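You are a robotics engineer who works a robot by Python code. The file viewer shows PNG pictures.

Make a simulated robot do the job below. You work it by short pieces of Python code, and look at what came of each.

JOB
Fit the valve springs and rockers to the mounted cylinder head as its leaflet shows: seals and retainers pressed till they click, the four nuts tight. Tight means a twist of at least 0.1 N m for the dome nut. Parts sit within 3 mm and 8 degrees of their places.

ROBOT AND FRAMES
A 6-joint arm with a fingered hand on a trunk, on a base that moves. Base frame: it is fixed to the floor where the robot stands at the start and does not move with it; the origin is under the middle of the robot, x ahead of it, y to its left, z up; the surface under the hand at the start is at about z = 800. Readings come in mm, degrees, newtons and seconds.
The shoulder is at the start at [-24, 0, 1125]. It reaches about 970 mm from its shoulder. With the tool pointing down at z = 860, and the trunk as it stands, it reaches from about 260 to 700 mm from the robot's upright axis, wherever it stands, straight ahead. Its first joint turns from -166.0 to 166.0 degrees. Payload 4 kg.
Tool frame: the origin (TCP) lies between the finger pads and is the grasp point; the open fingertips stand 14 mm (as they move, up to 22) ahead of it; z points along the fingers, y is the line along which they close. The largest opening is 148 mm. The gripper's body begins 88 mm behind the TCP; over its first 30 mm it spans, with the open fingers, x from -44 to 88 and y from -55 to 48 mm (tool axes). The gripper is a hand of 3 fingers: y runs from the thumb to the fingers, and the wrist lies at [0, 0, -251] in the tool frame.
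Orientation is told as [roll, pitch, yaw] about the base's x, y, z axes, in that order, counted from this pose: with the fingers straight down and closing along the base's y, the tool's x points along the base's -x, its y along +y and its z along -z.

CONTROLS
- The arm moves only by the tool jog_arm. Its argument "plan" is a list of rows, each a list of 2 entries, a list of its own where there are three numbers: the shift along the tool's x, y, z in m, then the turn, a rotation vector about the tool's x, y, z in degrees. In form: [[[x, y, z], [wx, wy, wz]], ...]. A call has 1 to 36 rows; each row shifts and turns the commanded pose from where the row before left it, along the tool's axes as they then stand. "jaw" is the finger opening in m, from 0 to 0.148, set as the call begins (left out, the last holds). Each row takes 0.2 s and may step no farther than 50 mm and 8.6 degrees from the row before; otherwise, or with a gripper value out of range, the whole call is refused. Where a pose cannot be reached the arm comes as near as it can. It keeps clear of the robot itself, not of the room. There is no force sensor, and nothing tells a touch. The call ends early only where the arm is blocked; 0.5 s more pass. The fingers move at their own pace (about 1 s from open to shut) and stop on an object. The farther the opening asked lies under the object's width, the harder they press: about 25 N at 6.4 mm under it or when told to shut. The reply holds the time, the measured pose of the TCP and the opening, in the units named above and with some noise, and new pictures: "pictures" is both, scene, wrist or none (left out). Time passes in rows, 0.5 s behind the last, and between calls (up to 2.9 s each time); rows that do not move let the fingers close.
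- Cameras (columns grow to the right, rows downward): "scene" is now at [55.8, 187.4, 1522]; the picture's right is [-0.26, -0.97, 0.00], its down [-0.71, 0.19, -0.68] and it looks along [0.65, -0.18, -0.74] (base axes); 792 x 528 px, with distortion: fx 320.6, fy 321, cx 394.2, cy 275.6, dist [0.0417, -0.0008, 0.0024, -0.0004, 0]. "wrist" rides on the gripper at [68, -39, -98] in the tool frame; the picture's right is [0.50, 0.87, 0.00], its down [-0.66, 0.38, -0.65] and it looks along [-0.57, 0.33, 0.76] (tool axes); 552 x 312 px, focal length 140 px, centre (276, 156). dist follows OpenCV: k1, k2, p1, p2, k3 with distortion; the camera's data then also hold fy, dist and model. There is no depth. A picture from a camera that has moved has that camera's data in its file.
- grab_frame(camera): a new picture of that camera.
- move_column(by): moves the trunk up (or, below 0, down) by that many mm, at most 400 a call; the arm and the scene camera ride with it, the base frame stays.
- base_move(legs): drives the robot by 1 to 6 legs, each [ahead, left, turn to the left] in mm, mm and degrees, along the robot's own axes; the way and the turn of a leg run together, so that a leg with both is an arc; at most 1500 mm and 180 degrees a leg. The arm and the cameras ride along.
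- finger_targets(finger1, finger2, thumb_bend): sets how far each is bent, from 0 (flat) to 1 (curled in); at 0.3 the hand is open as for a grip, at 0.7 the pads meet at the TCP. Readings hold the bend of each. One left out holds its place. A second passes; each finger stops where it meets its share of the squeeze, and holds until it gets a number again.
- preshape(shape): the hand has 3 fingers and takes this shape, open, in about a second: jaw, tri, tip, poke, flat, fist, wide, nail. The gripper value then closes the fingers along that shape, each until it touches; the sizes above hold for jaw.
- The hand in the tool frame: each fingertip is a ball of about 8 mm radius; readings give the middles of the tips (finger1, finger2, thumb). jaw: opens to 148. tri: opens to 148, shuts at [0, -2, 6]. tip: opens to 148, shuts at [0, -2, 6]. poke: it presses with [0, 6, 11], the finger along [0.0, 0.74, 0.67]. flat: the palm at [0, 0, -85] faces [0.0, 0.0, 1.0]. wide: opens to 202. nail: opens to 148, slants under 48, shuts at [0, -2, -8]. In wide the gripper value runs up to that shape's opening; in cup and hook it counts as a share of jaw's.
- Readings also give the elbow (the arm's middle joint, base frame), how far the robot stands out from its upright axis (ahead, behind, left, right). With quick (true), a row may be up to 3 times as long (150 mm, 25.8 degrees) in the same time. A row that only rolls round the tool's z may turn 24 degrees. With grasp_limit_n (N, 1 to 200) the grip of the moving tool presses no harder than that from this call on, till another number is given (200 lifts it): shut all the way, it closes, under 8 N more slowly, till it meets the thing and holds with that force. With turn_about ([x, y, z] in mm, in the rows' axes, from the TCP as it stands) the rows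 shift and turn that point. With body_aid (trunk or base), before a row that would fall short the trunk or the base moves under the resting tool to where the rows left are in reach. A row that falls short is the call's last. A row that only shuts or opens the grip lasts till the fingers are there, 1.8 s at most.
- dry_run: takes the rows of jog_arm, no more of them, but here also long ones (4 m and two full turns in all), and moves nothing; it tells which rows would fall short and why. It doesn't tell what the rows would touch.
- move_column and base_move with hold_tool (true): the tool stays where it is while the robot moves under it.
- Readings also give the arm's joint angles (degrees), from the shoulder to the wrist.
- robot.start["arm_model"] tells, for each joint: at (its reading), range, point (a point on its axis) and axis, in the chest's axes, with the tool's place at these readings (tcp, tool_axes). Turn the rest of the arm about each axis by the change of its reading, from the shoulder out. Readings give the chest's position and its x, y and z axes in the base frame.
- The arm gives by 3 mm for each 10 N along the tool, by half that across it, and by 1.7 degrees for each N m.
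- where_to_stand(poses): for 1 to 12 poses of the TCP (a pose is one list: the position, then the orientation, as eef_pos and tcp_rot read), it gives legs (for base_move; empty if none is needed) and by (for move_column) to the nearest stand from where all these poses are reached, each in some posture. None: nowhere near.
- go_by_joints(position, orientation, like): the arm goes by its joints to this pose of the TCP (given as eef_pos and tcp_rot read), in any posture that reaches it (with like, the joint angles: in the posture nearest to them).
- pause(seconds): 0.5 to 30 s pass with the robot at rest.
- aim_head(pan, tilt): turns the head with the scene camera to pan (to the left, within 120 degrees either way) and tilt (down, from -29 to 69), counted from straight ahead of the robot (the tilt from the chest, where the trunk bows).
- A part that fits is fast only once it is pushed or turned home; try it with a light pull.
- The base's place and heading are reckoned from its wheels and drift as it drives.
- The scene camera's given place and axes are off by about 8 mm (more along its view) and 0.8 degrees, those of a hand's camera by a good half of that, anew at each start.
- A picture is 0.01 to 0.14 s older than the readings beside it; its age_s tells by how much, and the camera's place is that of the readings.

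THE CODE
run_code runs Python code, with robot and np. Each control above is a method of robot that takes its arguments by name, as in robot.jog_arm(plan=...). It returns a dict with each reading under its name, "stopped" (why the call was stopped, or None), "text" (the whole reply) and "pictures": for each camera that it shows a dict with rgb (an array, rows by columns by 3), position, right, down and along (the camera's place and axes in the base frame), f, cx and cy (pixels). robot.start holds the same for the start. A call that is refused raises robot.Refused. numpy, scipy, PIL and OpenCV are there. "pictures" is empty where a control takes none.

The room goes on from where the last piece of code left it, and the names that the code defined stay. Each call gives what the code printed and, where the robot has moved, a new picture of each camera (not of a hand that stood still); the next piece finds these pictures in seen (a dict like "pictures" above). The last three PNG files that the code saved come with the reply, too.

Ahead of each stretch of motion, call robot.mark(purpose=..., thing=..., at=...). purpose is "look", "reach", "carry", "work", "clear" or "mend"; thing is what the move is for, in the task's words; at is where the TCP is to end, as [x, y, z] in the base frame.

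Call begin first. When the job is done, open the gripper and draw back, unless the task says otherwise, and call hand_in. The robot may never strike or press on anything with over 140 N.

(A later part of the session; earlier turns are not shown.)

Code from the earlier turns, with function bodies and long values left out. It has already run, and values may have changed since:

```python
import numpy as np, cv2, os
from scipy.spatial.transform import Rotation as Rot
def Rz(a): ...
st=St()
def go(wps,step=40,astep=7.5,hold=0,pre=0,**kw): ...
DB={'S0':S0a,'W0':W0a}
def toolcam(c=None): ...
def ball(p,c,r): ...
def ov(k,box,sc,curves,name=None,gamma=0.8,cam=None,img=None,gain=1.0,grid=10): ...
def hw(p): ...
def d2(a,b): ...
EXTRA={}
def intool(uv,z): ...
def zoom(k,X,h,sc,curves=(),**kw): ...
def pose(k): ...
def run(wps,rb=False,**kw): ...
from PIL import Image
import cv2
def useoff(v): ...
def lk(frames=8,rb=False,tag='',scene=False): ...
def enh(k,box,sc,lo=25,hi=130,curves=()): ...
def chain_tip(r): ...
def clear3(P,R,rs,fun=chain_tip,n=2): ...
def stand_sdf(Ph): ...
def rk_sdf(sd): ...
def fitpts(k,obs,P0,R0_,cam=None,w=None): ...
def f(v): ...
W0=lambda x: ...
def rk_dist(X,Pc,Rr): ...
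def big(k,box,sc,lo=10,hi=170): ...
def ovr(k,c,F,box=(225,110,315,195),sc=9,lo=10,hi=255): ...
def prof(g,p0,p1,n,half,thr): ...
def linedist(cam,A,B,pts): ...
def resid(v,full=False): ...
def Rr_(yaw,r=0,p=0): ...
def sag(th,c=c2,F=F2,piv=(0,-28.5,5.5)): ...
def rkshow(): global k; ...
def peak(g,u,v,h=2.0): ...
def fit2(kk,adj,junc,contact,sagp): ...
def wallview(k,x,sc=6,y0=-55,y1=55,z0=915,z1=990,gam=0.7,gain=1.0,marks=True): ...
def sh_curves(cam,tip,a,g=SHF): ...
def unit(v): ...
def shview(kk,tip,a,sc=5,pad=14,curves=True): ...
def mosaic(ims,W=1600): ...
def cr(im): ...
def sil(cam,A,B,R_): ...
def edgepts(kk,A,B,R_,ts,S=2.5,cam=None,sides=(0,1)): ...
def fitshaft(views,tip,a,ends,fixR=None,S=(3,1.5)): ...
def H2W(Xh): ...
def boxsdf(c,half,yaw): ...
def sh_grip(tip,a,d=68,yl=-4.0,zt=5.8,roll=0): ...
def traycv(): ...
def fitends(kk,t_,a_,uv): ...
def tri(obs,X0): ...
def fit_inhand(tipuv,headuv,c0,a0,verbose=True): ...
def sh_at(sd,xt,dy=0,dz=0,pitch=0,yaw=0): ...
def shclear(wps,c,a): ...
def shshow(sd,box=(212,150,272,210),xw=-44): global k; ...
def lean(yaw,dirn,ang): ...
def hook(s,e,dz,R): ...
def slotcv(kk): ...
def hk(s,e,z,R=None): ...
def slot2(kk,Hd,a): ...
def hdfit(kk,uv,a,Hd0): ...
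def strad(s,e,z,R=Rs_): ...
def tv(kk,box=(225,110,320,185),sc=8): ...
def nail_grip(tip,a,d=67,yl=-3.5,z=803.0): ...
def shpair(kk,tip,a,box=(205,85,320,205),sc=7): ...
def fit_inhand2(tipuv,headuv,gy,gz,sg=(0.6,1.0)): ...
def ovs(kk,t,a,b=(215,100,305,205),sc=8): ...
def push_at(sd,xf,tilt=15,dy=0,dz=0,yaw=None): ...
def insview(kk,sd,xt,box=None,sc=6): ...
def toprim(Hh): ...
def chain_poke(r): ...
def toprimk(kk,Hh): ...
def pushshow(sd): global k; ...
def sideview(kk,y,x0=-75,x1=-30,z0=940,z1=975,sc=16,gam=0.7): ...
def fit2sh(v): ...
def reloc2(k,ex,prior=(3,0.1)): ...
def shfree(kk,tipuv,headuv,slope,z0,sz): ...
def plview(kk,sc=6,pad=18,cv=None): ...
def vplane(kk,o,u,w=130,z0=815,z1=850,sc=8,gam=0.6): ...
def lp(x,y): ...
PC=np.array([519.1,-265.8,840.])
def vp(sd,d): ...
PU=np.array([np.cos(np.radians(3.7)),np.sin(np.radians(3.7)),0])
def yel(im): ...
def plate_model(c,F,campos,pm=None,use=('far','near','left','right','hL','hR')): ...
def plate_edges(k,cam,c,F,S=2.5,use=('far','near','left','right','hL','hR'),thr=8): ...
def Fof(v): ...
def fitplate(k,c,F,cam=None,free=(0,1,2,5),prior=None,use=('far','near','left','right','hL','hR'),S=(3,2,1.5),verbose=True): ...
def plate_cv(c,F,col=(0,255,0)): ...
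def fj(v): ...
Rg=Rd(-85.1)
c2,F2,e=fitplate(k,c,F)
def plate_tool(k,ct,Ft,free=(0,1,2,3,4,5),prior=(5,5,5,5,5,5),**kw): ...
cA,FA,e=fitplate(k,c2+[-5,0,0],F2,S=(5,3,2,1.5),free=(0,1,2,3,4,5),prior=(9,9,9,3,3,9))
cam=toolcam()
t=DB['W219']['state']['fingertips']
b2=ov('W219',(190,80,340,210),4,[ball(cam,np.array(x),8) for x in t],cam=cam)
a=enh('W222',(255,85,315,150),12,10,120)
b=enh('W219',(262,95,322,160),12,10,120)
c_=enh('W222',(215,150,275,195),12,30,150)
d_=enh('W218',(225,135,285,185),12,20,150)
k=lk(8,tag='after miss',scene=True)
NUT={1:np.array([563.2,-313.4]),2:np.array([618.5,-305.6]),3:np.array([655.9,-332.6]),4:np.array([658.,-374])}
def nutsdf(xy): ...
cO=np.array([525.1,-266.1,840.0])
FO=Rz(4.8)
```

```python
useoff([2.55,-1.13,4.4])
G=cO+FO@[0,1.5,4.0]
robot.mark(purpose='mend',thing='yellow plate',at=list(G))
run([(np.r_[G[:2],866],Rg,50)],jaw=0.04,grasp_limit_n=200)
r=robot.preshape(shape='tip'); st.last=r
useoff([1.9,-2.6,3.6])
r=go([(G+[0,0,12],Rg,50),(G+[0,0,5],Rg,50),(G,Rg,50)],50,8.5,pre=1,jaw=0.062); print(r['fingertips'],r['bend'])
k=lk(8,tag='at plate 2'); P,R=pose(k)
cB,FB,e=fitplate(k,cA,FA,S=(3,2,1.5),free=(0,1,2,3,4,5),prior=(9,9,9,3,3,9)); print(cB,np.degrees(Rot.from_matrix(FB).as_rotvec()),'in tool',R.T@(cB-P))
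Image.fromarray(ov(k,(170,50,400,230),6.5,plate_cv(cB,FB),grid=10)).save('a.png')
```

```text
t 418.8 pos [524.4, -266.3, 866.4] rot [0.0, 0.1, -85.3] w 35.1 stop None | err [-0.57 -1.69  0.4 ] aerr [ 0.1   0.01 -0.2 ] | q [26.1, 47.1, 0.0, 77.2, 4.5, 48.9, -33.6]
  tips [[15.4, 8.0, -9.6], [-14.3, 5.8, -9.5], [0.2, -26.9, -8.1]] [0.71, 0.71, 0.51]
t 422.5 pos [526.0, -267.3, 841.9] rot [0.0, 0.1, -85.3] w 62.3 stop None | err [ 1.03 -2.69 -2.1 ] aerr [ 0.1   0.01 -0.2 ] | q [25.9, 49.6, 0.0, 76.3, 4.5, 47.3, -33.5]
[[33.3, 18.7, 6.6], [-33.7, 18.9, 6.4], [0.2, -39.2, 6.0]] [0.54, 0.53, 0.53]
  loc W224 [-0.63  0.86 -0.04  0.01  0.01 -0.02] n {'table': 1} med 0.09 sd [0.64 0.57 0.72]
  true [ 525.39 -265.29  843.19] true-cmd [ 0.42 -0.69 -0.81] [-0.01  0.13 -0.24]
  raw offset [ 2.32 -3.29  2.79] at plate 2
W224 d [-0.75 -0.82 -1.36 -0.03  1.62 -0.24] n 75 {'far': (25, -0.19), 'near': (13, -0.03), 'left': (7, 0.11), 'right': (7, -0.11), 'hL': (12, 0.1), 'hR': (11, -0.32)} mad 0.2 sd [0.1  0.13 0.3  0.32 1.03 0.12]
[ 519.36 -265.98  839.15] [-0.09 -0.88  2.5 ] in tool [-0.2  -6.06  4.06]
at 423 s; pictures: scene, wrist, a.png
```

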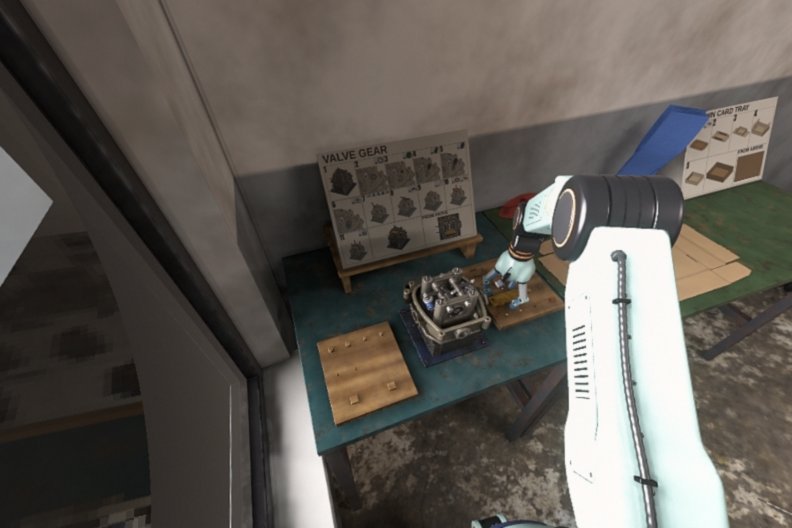

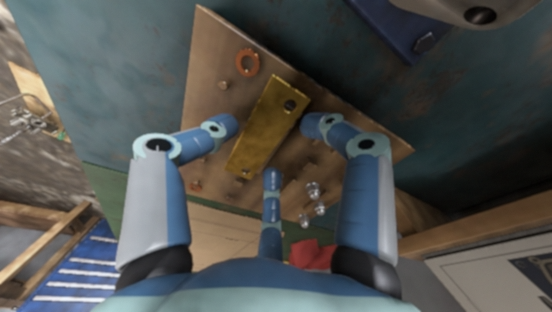

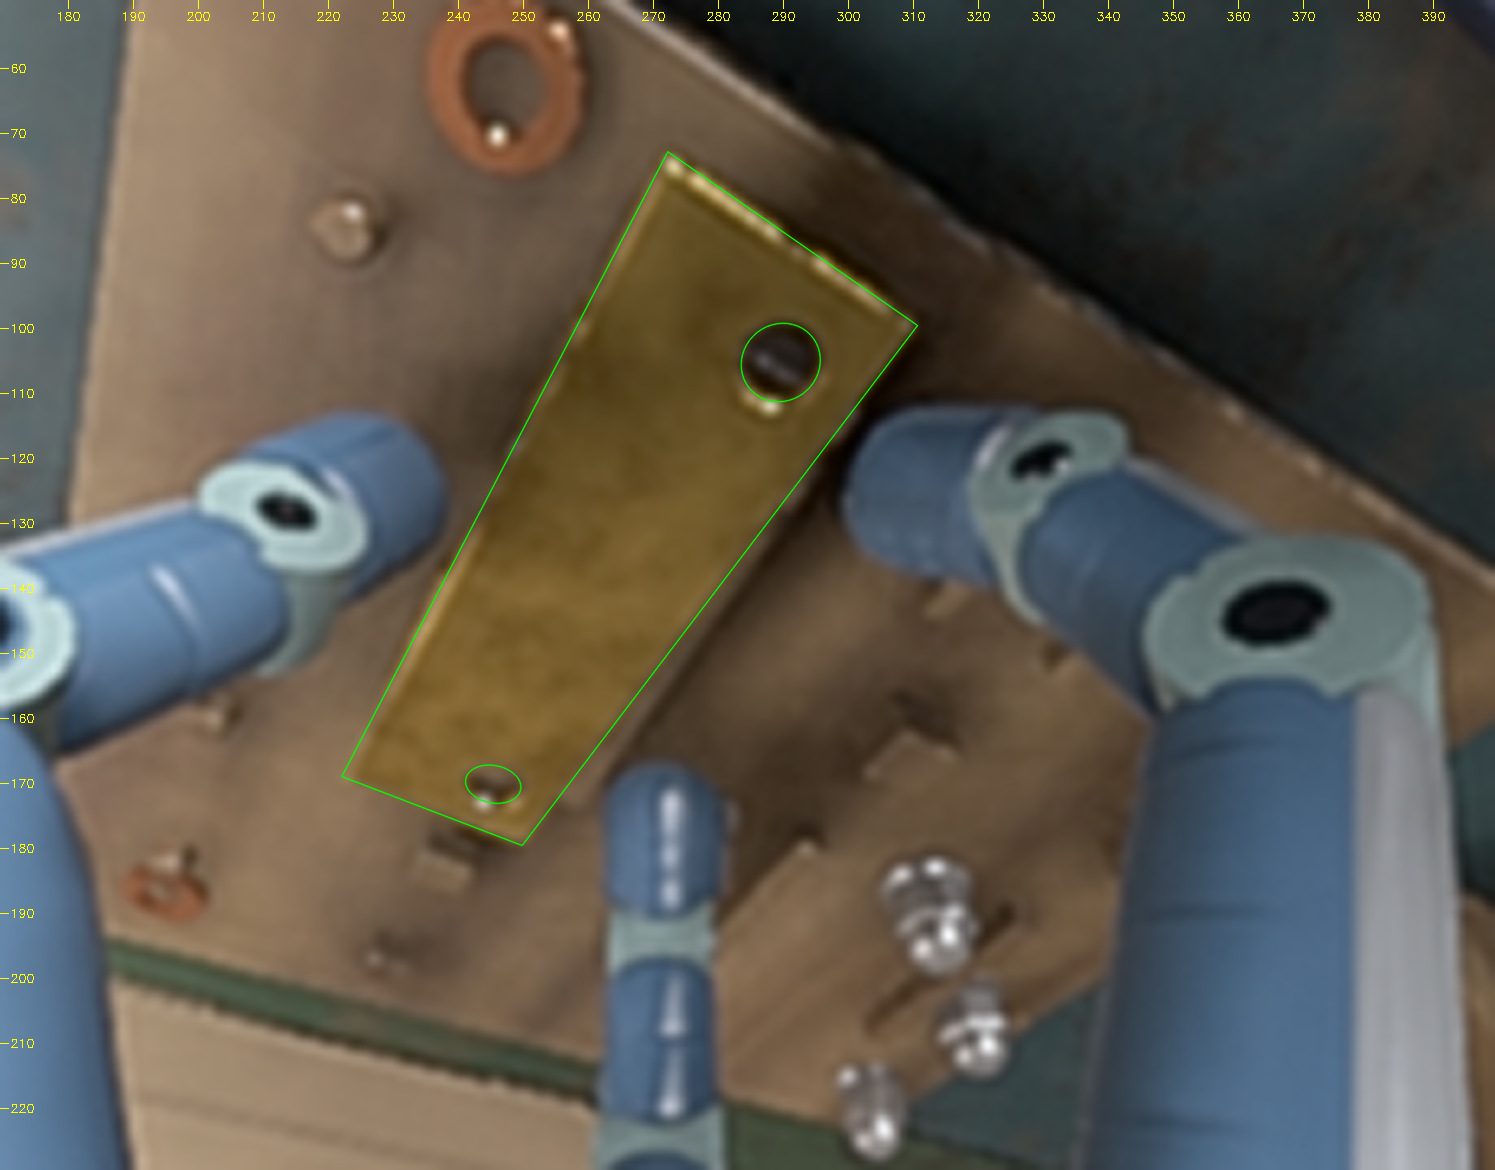

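```python
for uv in [(293,129.5),(278,150),(262,171)]: print(intool(uv,6.1))
robot.mark(purpose='reach',thing='yellow plate',at=list(st.P+2.2*PU))
r=go([(st.P+2.2*FO[:,0],Rg,50)],50,8.5,hold=2,jaw=0.045,grasp_limit_n=200); print(r['fingertips'],r['bend'])
k=lk(8,tag='plate pinched 2'); P,R=pose(k)
ct,Ft,e=plate_tool(k,np.array([-0.2,-2.6,4.1]),R.T@FO); print(ct,Ft)
Image.fromarray(ov(k,(170,50,400,230),6.5,plate_cv(ct,Ft),grid=10,cam=toolcam())).save('a.png')
```

```text
[23.76  9.74  6.1 ]
[-1.62  9.73  6.1 ]
[-35.26   9.1    6.1 ]
t 423.6 pos [527.6, -266.2, 843.8] rot [0.0, 0.1, -85.3] w 43.1 stop None | err [ 0.43 -1.78 -0.2 ] aerr [ 0.1   0.01 -0.2 ] | q [25.8, 49.8, 0.0, 75.9, 4.5, 47.5, -33.4]
[[11.2, 11.9, 0.6], [-12.4, 12.6, 0.0], [0.1, -29.0, 4.7]] [0.68, 0.68, 0.57]
  loc W225 [-0.44  1.26 -0.5   0.03 -0.   -0.02] n {'table': 1} med 0.16 sd [0.65 0.58 0.72]
  true [ 526.95 -264.48  843.38] true-cmd [-0.22 -0.05 -0.62] [ 0.08  0.07 -0.17]
  raw offset [ 1.68 -2.65  2.98] plate pinched 2
W225 d [ 0.16  1.1  -1.22 -0.12 -3.18 -0.05] n 62 {'far': (14, -0.05), 'near': (10, -0.04), 'left': (7, 0.09), 'right': (7, -0.1), 'hL': (12, 0.1), 'hR': (12, -0.14)} mad 0.15 sd [0.13 0.1  0.3  0.3  1.07 0.11]
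[-0.04 -1.5   2.88] [[ 0.    1.    0.  ]
 [ 1.   -0.   -0.06]
 [-0.06  0.   -1.  ]]
at 424 s; pictures: scene, wrist, a.png
```

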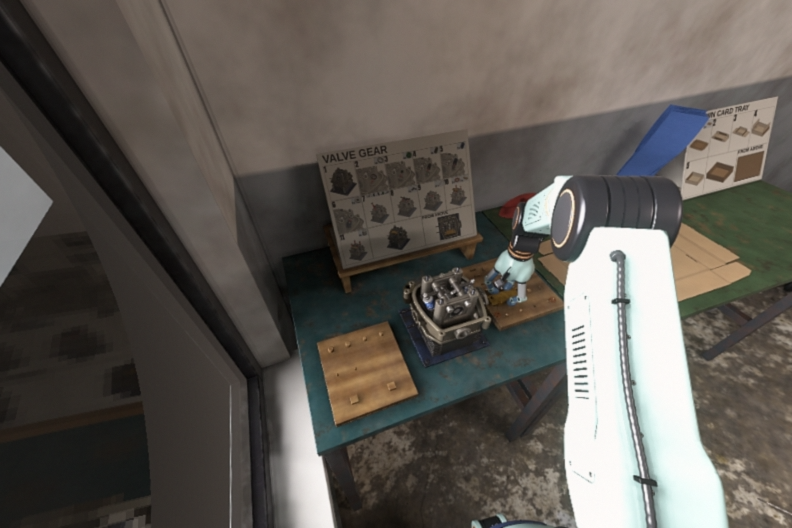

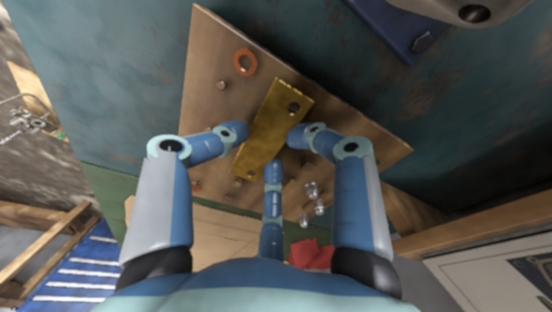

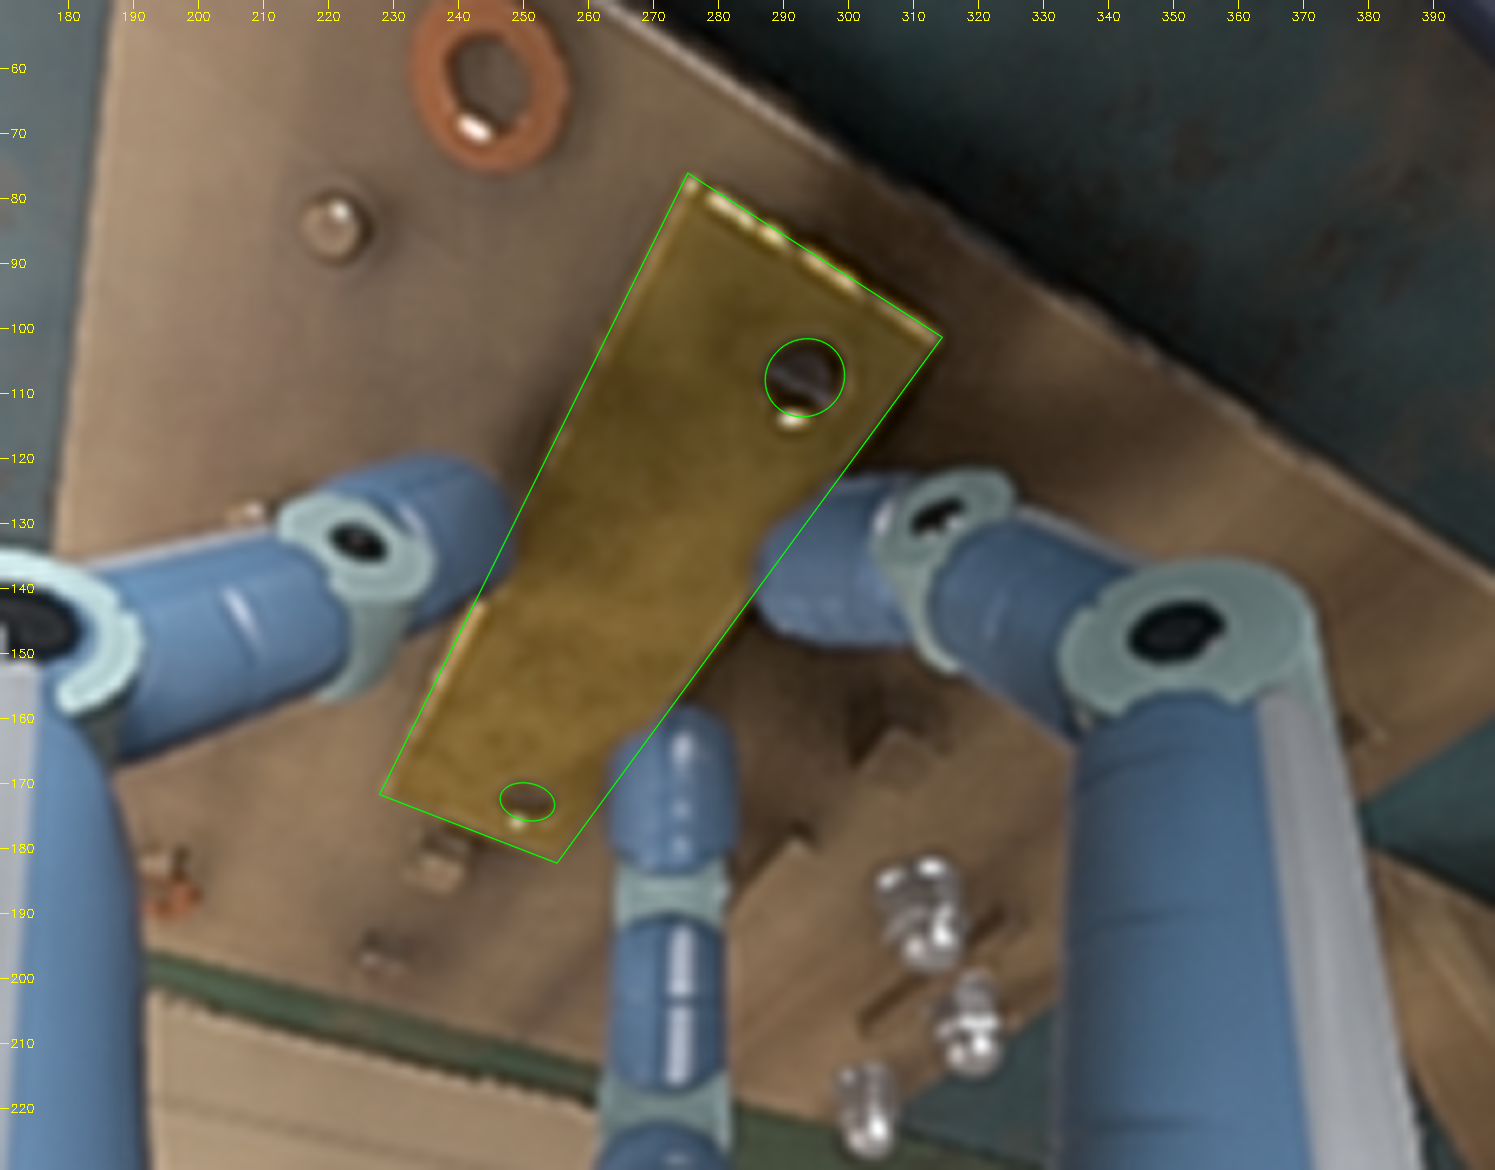

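```python
r=robot.pause(seconds=0.5); st.last=r; print(r['grip_width'],r['fingertips'],r['bend'])
k=lk(8,tag='plate pinched 2b'); P,R=pose(k)
ct,Ft,e=plate_tool(k,ct,Ft); print(ct,Ft)
Image.fromarray(ov(k,(190,60,370,210),8,plate_cv(ct,Ft)+[ball(cam,np.array(x),8) for x in r['fingertips']],grid=10,cam=toolcam())).save('a.png')
```

```text
42.0 [[17.7, 14.2, 4.6], [-18.3, 14.0, 3.9], [-0.2, -30.2, 5.8]] [0.63, 0.63, 0.58]
  loc W226 [-0.37  1.38 -0.64  0.03 -0.   -0.02] n {'table': 1} med 0.2 sd [0.65 0.58 0.72]
  true [ 526.81 -264.46  843.73] true-cmd [-0.36 -0.04 -0.27] [ 0.08  0.08 -0.17]
  raw offset [ 1.54 -2.64  3.33] plate pinched 2b
W226 d [ 0.02 -0.45  0.6   0.45  0.75 -0.11] n 64 {'far': (16, -0.13), 'near': (10, -0.02), 'left': (7, -0.01), 'right': (7, -0.02), 'hL': (12, 0.06), 'hR': (12, -0.12)} mad 0.19 sd [0.13 0.1  0.3  0.29 0.98 0.11]
[-0.02 -1.96  3.48] [[-0.    1.   -0.  ]
 [ 1.    0.   -0.04]
 [-0.04 -0.   -1.  ]]
at 424 s; pictures: scene, wrist, a.png
```

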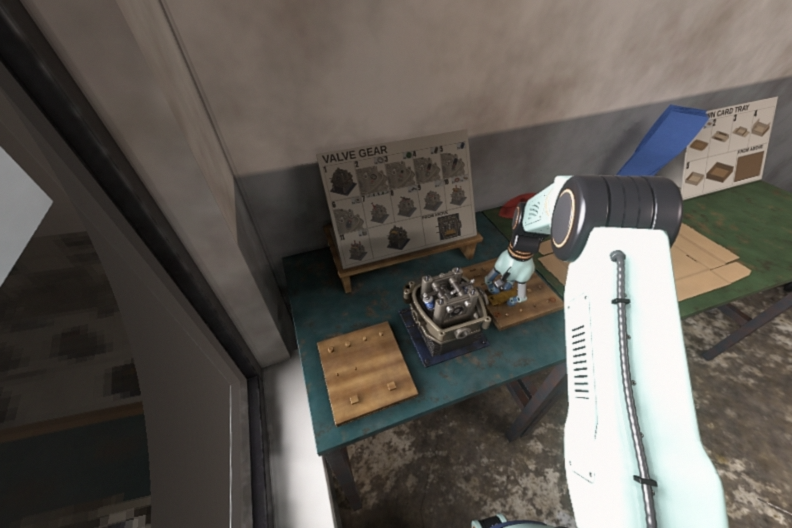

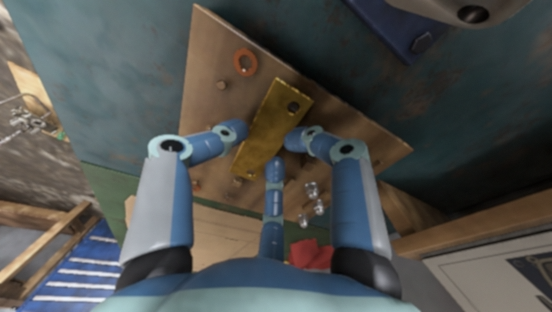

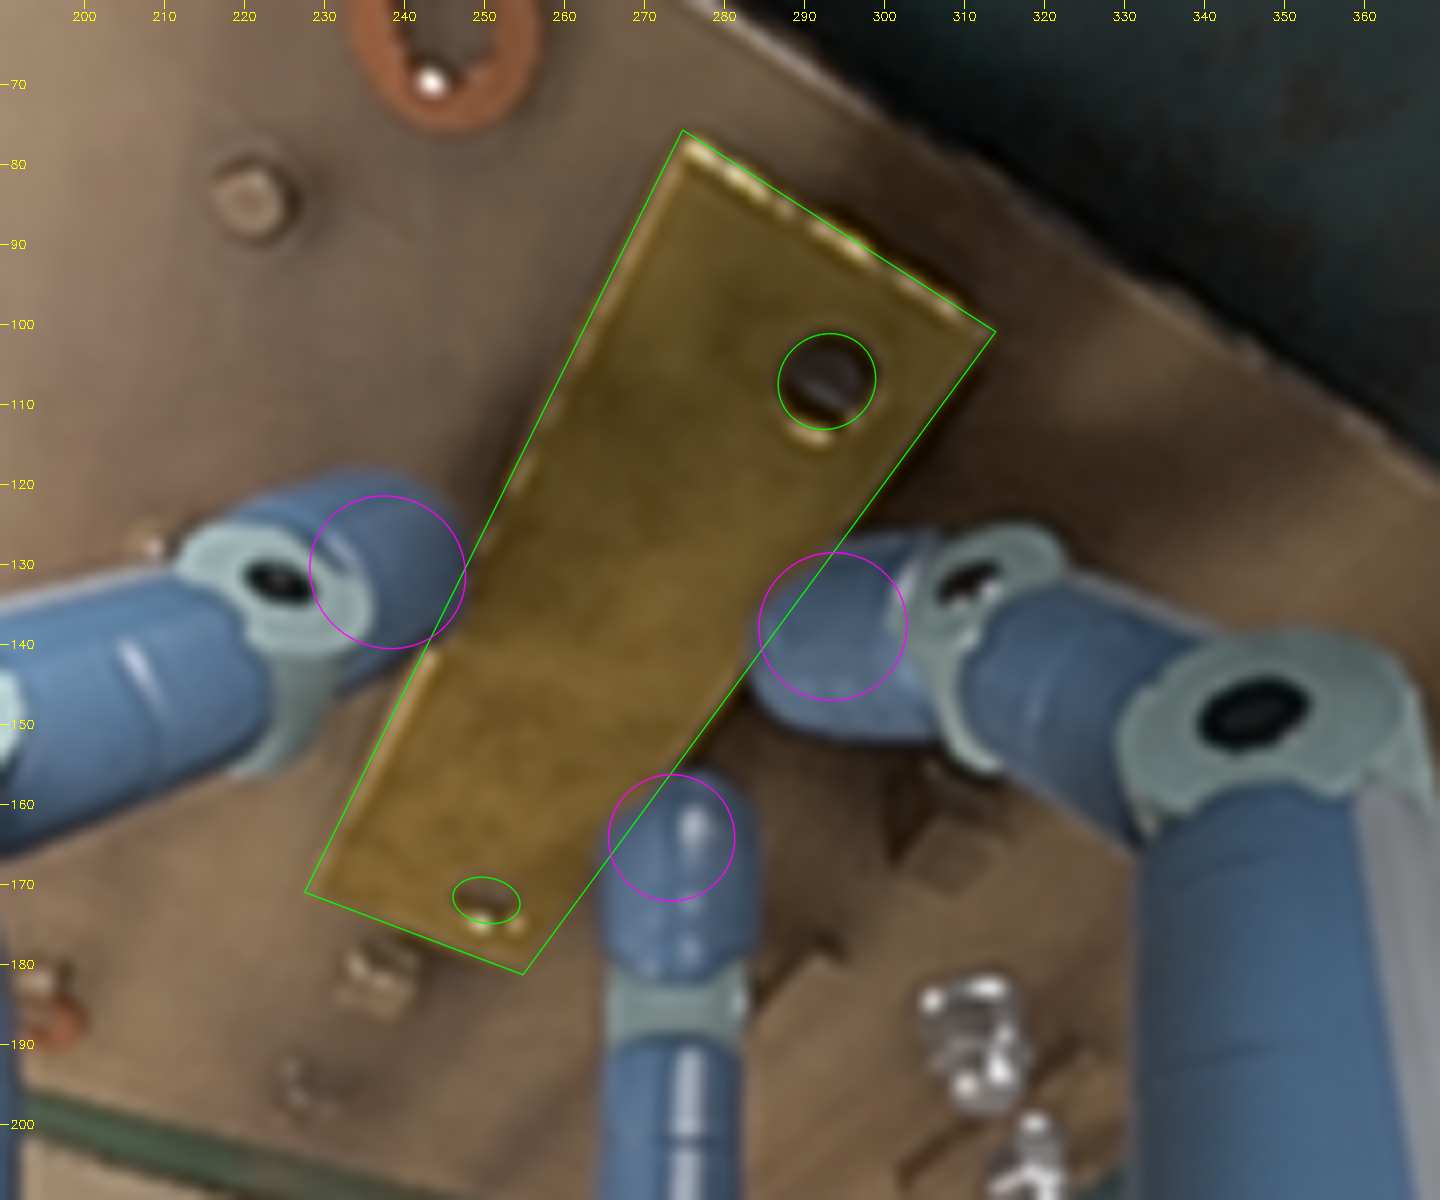

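```python
robot.mark(purpose='carry',thing='yellow plate',at=list(hw([-35,0,980])))
r=go([(st.P+[0,0,3],Rg,50),(st.P+[0,0,7],Rg,50)],50,8.5); print(r['grip_width'],r['fingertips'],r['bend'])
fr=[robot.grab_frame(camera='wrist')['pictures']['wrist'] for i in range(4)]
k=lk(6,tag='plate lift 2'); P,R=pose(k)
ct,Ft,e=plate_tool(k,ct,Ft); print(ct,Ft)
Image.fromarray(ov(k,(190,60,370,210),8,plate_cv(ct,Ft)+[ball(cam,np.array(x),8) for x in r['fingertips']],grid=10,cam=toolcam())).save('a.png')
Image.fromarray(mosaic([cv2.resize(f['rgb'][110:190,220:330],None,fx=7,fy=7,interpolation=cv2.INTER_CUBIC) for f in fr])).save('b.png')
```

```text
t 425.0 pos [530.4, -265.7, 850.4] rot [0.0, 0.1, -85.3] w 43.7 stop None | err [ 3.23 -1.28 -0.6 ] aerr [ 0.1   0.01 -0.2 ] | q [25.8, 49.1, 0.0, 75.8, 4.4, 48.4, -33.3]
43.7 [[26.5, 15.2, 5.1], [-25.6, 15.2, 6.6], [-0.2, -30.2, 5.8]] [0.58, 0.58, 0.58]
  loc W227 [-0.    0.01 -0.    0.    0.   -0.  ] n {'table': 1} med 0.0 sd [0.64 0.57 0.73]
  true [ 528.25 -264.09  851.8 ] true-cmd [1.09 0.33 0.8 ] [-0.01  0.03 -0.17]
  raw offset [ 2.99 -2.27  4.4 ] plate lift 2
W227 d [ 0.54  0.43  9.04 -0.58  0.6   0.17] n 63 {'far': (18, -0.07), 'near': (9, -0.24), 'left': (7, 0.08), 'right': (7, -0.07), 'hL': (12, 0.14), 'hR': (10, -0.14)} mad 0.14 sd [0.13 0.11 0.35 0.35 1.05 0.12]
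[ 0.52 -1.52 12.52] [[ 0.    1.    0.01]
 [ 1.   -0.   -0.03]
 [-0.03  0.01 -1.  ]]
at 425 s; pictures: scene, wrist, a.png, b.png
```

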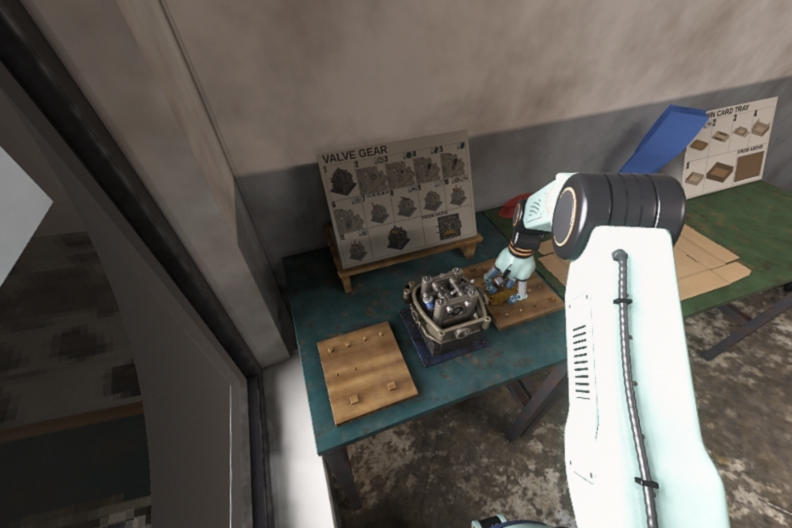

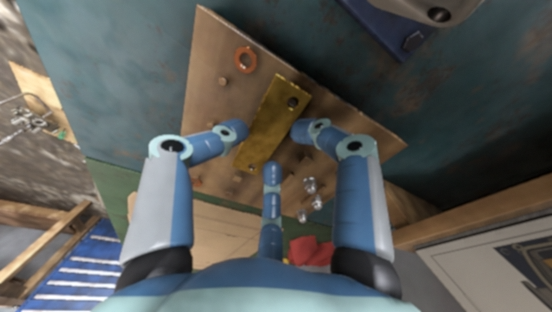

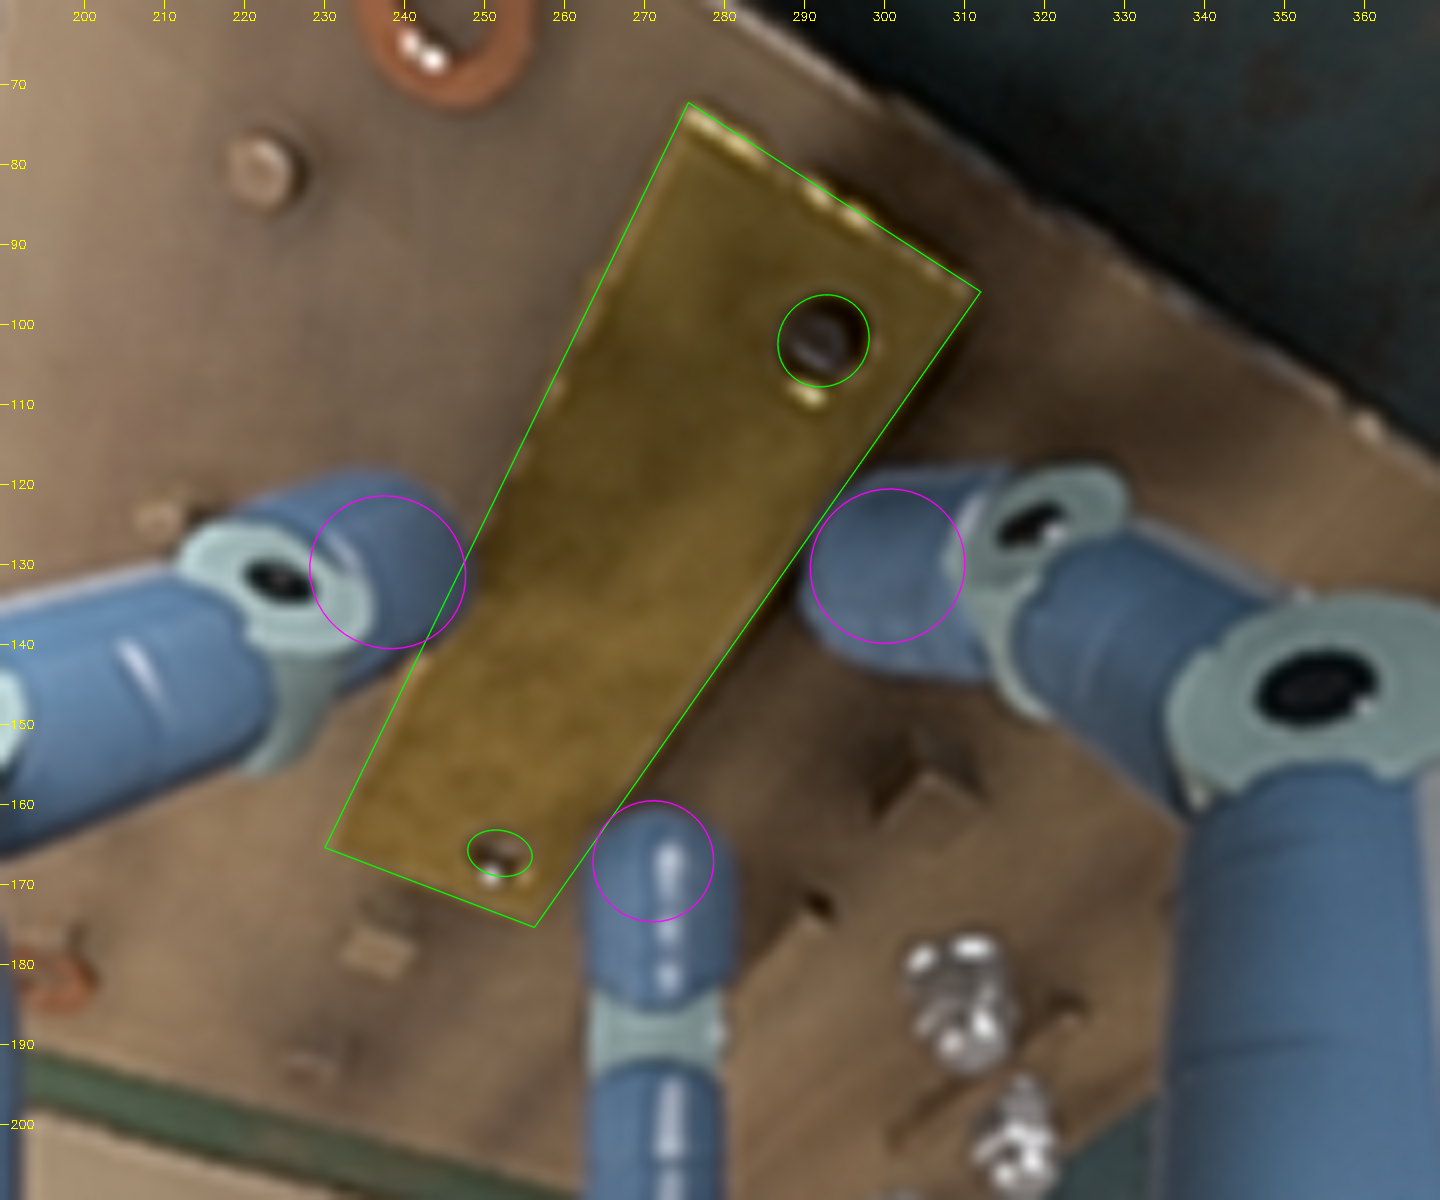

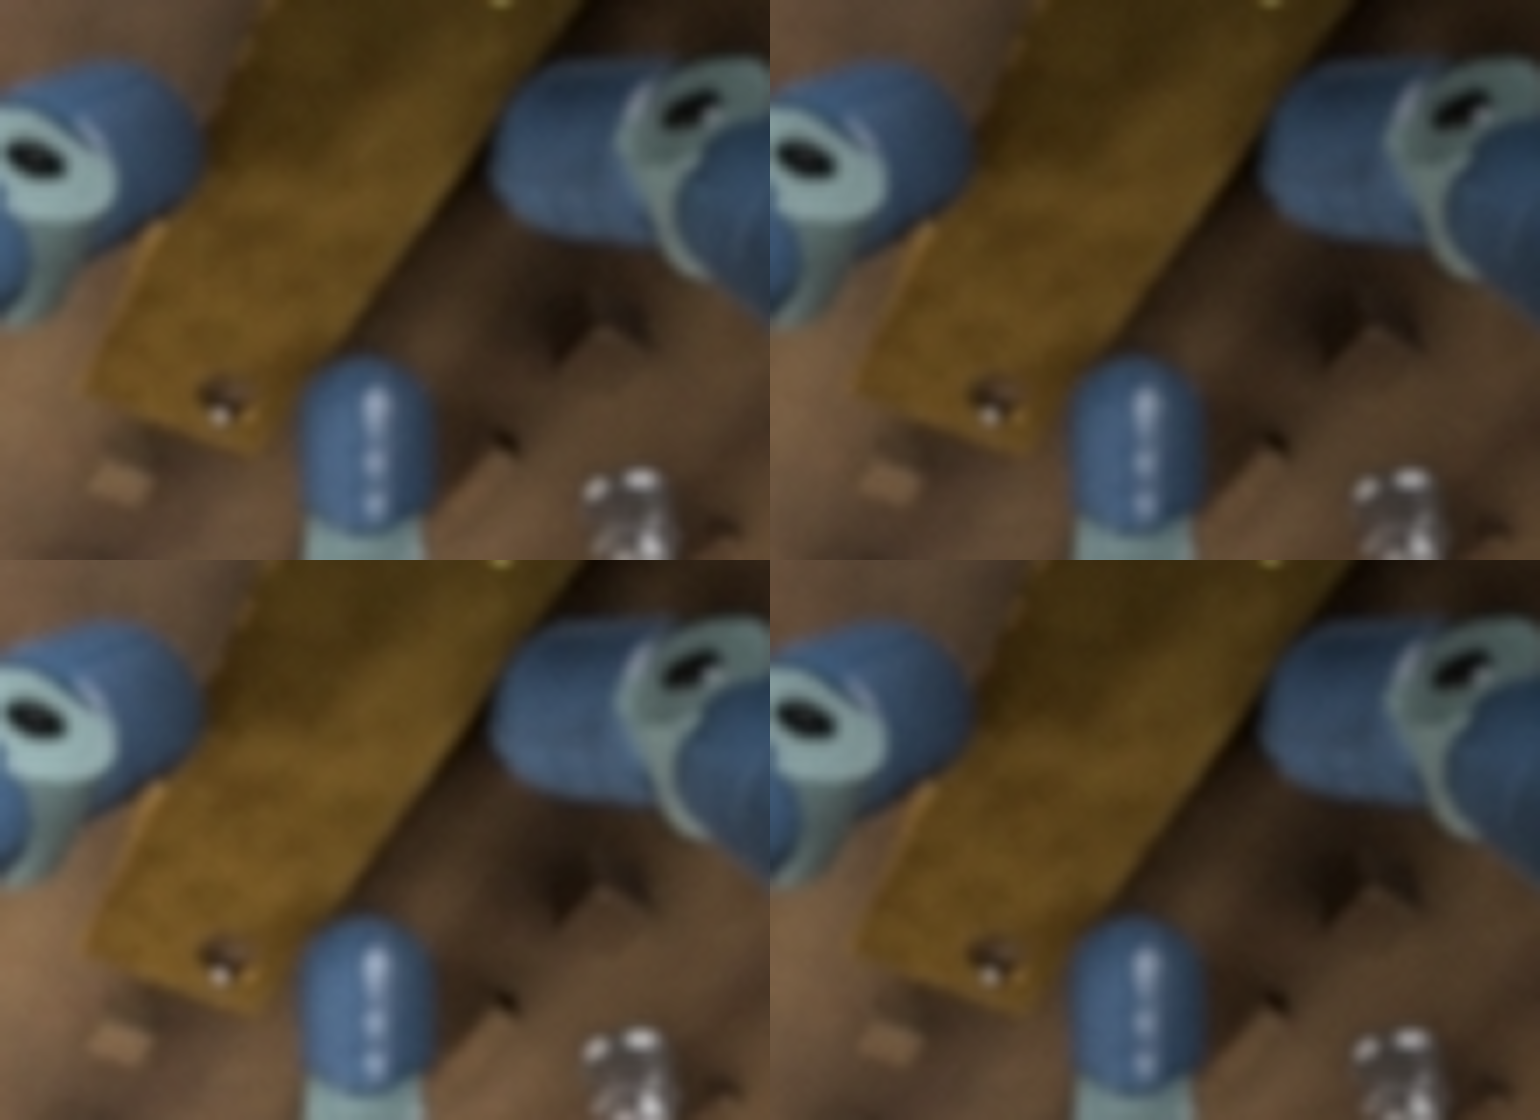

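```python
useoff([2.99,-2.27,4.4])
cN=P+R@ct; print(cN,st.P)
G=np.array([527.5,cN[1]+0.2,cN[2]+4.3])
robot.mark(purpose='mend',thing='yellow plate',at=list(G))
useoff([2.3,-2.7,3.6])
r=go([(G+[0,0,4],Rg,50),(G,Rg,50)],50,8.5,pre=1,jaw=0.058,grasp_limit_n=8); print(r['fingertips'],r['bend'])
k=lk(6,tag='at plate 3'); P,R=pose(k)
ct,Ft,e=plate_tool(k,ct-[0,0,8.2],Ft); print(ct,Ft)
Image.fromarray(ov(k,(190,60,370,210),8,plate_cv(ct,Ft)+[ball(cam,np.array(x),8) for x in r['fingertips']],grid=10,cam=toolcam())).save('a.png')
```

```text
[ 526.68 -263.7   839.28] [ 528.26 -264.09  851.8 ]
t 426.4 pos [530.7, -263.9, 842.6] rot [-0.1, 0.1, -85.3] w 57.0 stop None | err [ 3.2  -0.4  -0.98] aerr [ 0.09  0.11 -0.2 ] | q [25.6, 49.9, 0.0, 75.7, 4.4, 47.6, -33.1]
[[32.2, 18.0, 6.1], [-32.0, 18.1, 6.2], [0.3, -37.1, 5.4]] [0.54, 0.54, 0.55]
  loc W228 [-1.09  1.26  0.08  0.02  0.02 -0.03] n {'table': 1} med 0.14 sd [0.65 0.58 0.71]
  true [ 528.06 -262.86  842.87] true-cmd [ 0.56  0.64 -0.72] [ 0.09  0.04 -0.16]
  raw offset [ 2.86 -2.06  2.88] at plate 3
W228 d [-1.35 -0.2  -1.26  0.14  0.25 -0.02] n 72 {'far': (21, -0.09), 'near': (13, -0.11), 'left': (7, 0.19), 'right': (7, -0.09), 'hL': (12, 0.2), 'hR': (12, -0.26)} mad 0.21 sd [0.14 0.11 0.32 0.33 1.06 0.12]
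[-0.84 -1.72  3.06] [[ 0.    1.    0.  ]
 [ 1.   -0.   -0.03]
 [-0.03  0.   -1.  ]]
at 426 s; pictures: scene, wrist, a.png
```

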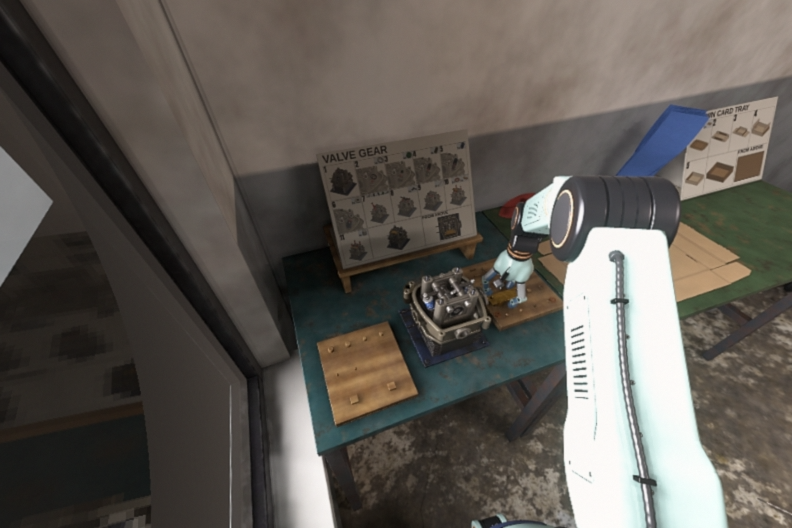

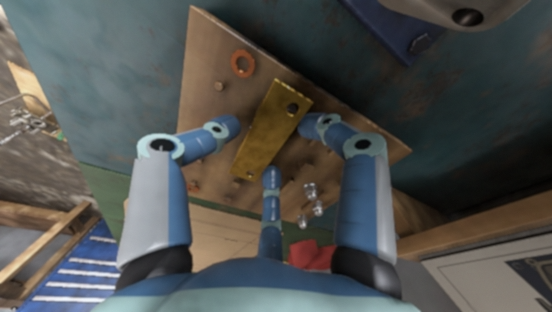

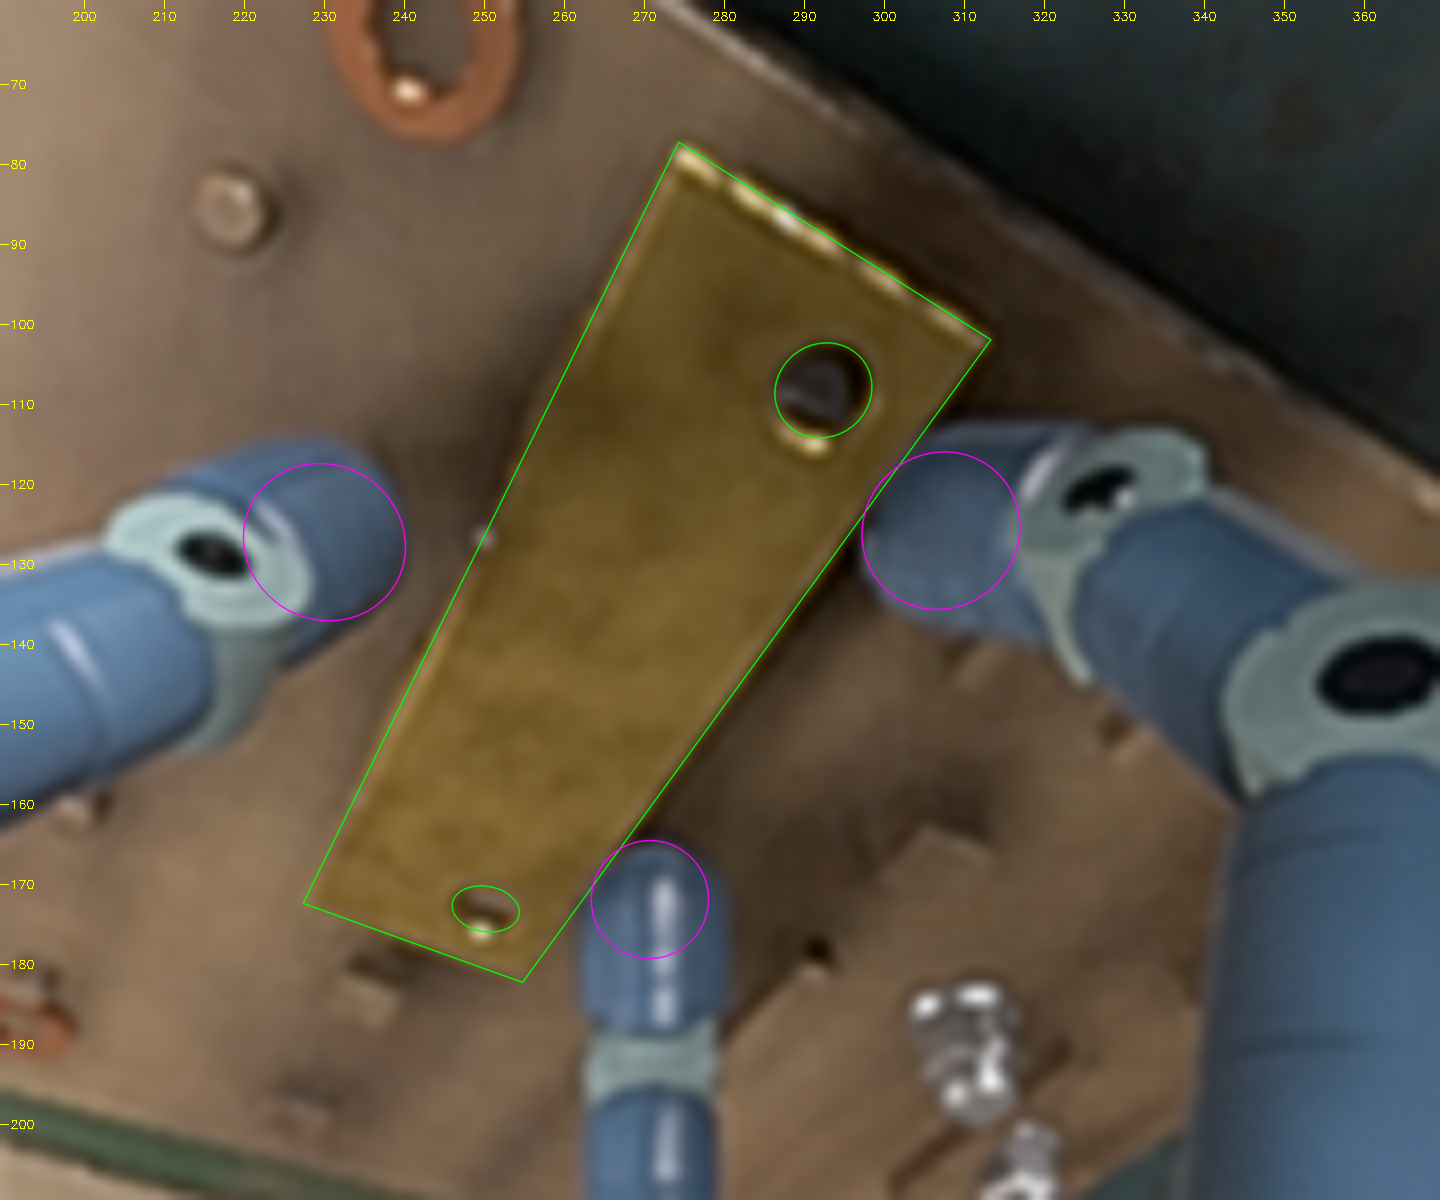

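```python
robot.mark(purpose='reach',thing='yellow plate',at=list(st.P))
r=robot.finger_targets(finger1=0.572,finger2=0.572,thumb_bend=0.595); st.last=r; print(r['grip_width'],r['fingertips'],r['bend'],r['eef_pos'])
k=lk(6,tag='pinch 3'); P,R=pose(k)
ct,Ft,e=plate_tool(k,ct,Ft); print(ct,Ft)
Image.fromarray(ov(k,(190,60,370,210),8,plate_cv(ct,Ft)+[ball(cam,np.array(x),8) for x in r['fingertips']],grid=10,cam=toolcam())).save('a.png')
```

```text
37.3 [[27.2, 16.2, 6.0], [-28.5, 17.4, 6.4], [0.0, -28.3, 5.5]] [0.57, 0.57, 0.58] [528.0, -265.4, 842.3]
  loc W229 [-0.81  1.07 -0.03  0.02  0.01 -0.02] n {'table': 1} med 0.12 sd [0.65 0.58 0.71]
  true [ 527.67 -262.92  842.82] true-cmd [ 0.17  0.59 -0.77] [ 0.06  0.01 -0.18]
  raw offset [ 2.47 -2.11  2.83] pinch 3
W229 d [-0.15  1.98  0.34 -0.22  0.35  0.43] n 64 {'far': (15, -0.07), 'near': (11, -0.15), 'left': (7, 0.12), 'right': (7, -0.0), 'hL': (12, 0.12), 'hR': (12, -0.35)} mad 0.21 sd [0.15 0.12 0.35 0.35 1.04 0.13]
[-0.98  0.26  3.4 ] [[ 0.01  1.    0.01]
 [ 1.   -0.01 -0.02]
 [-0.02  0.01 -1.  ]]
at 428 s; pictures: scene, wrist, a.png
```

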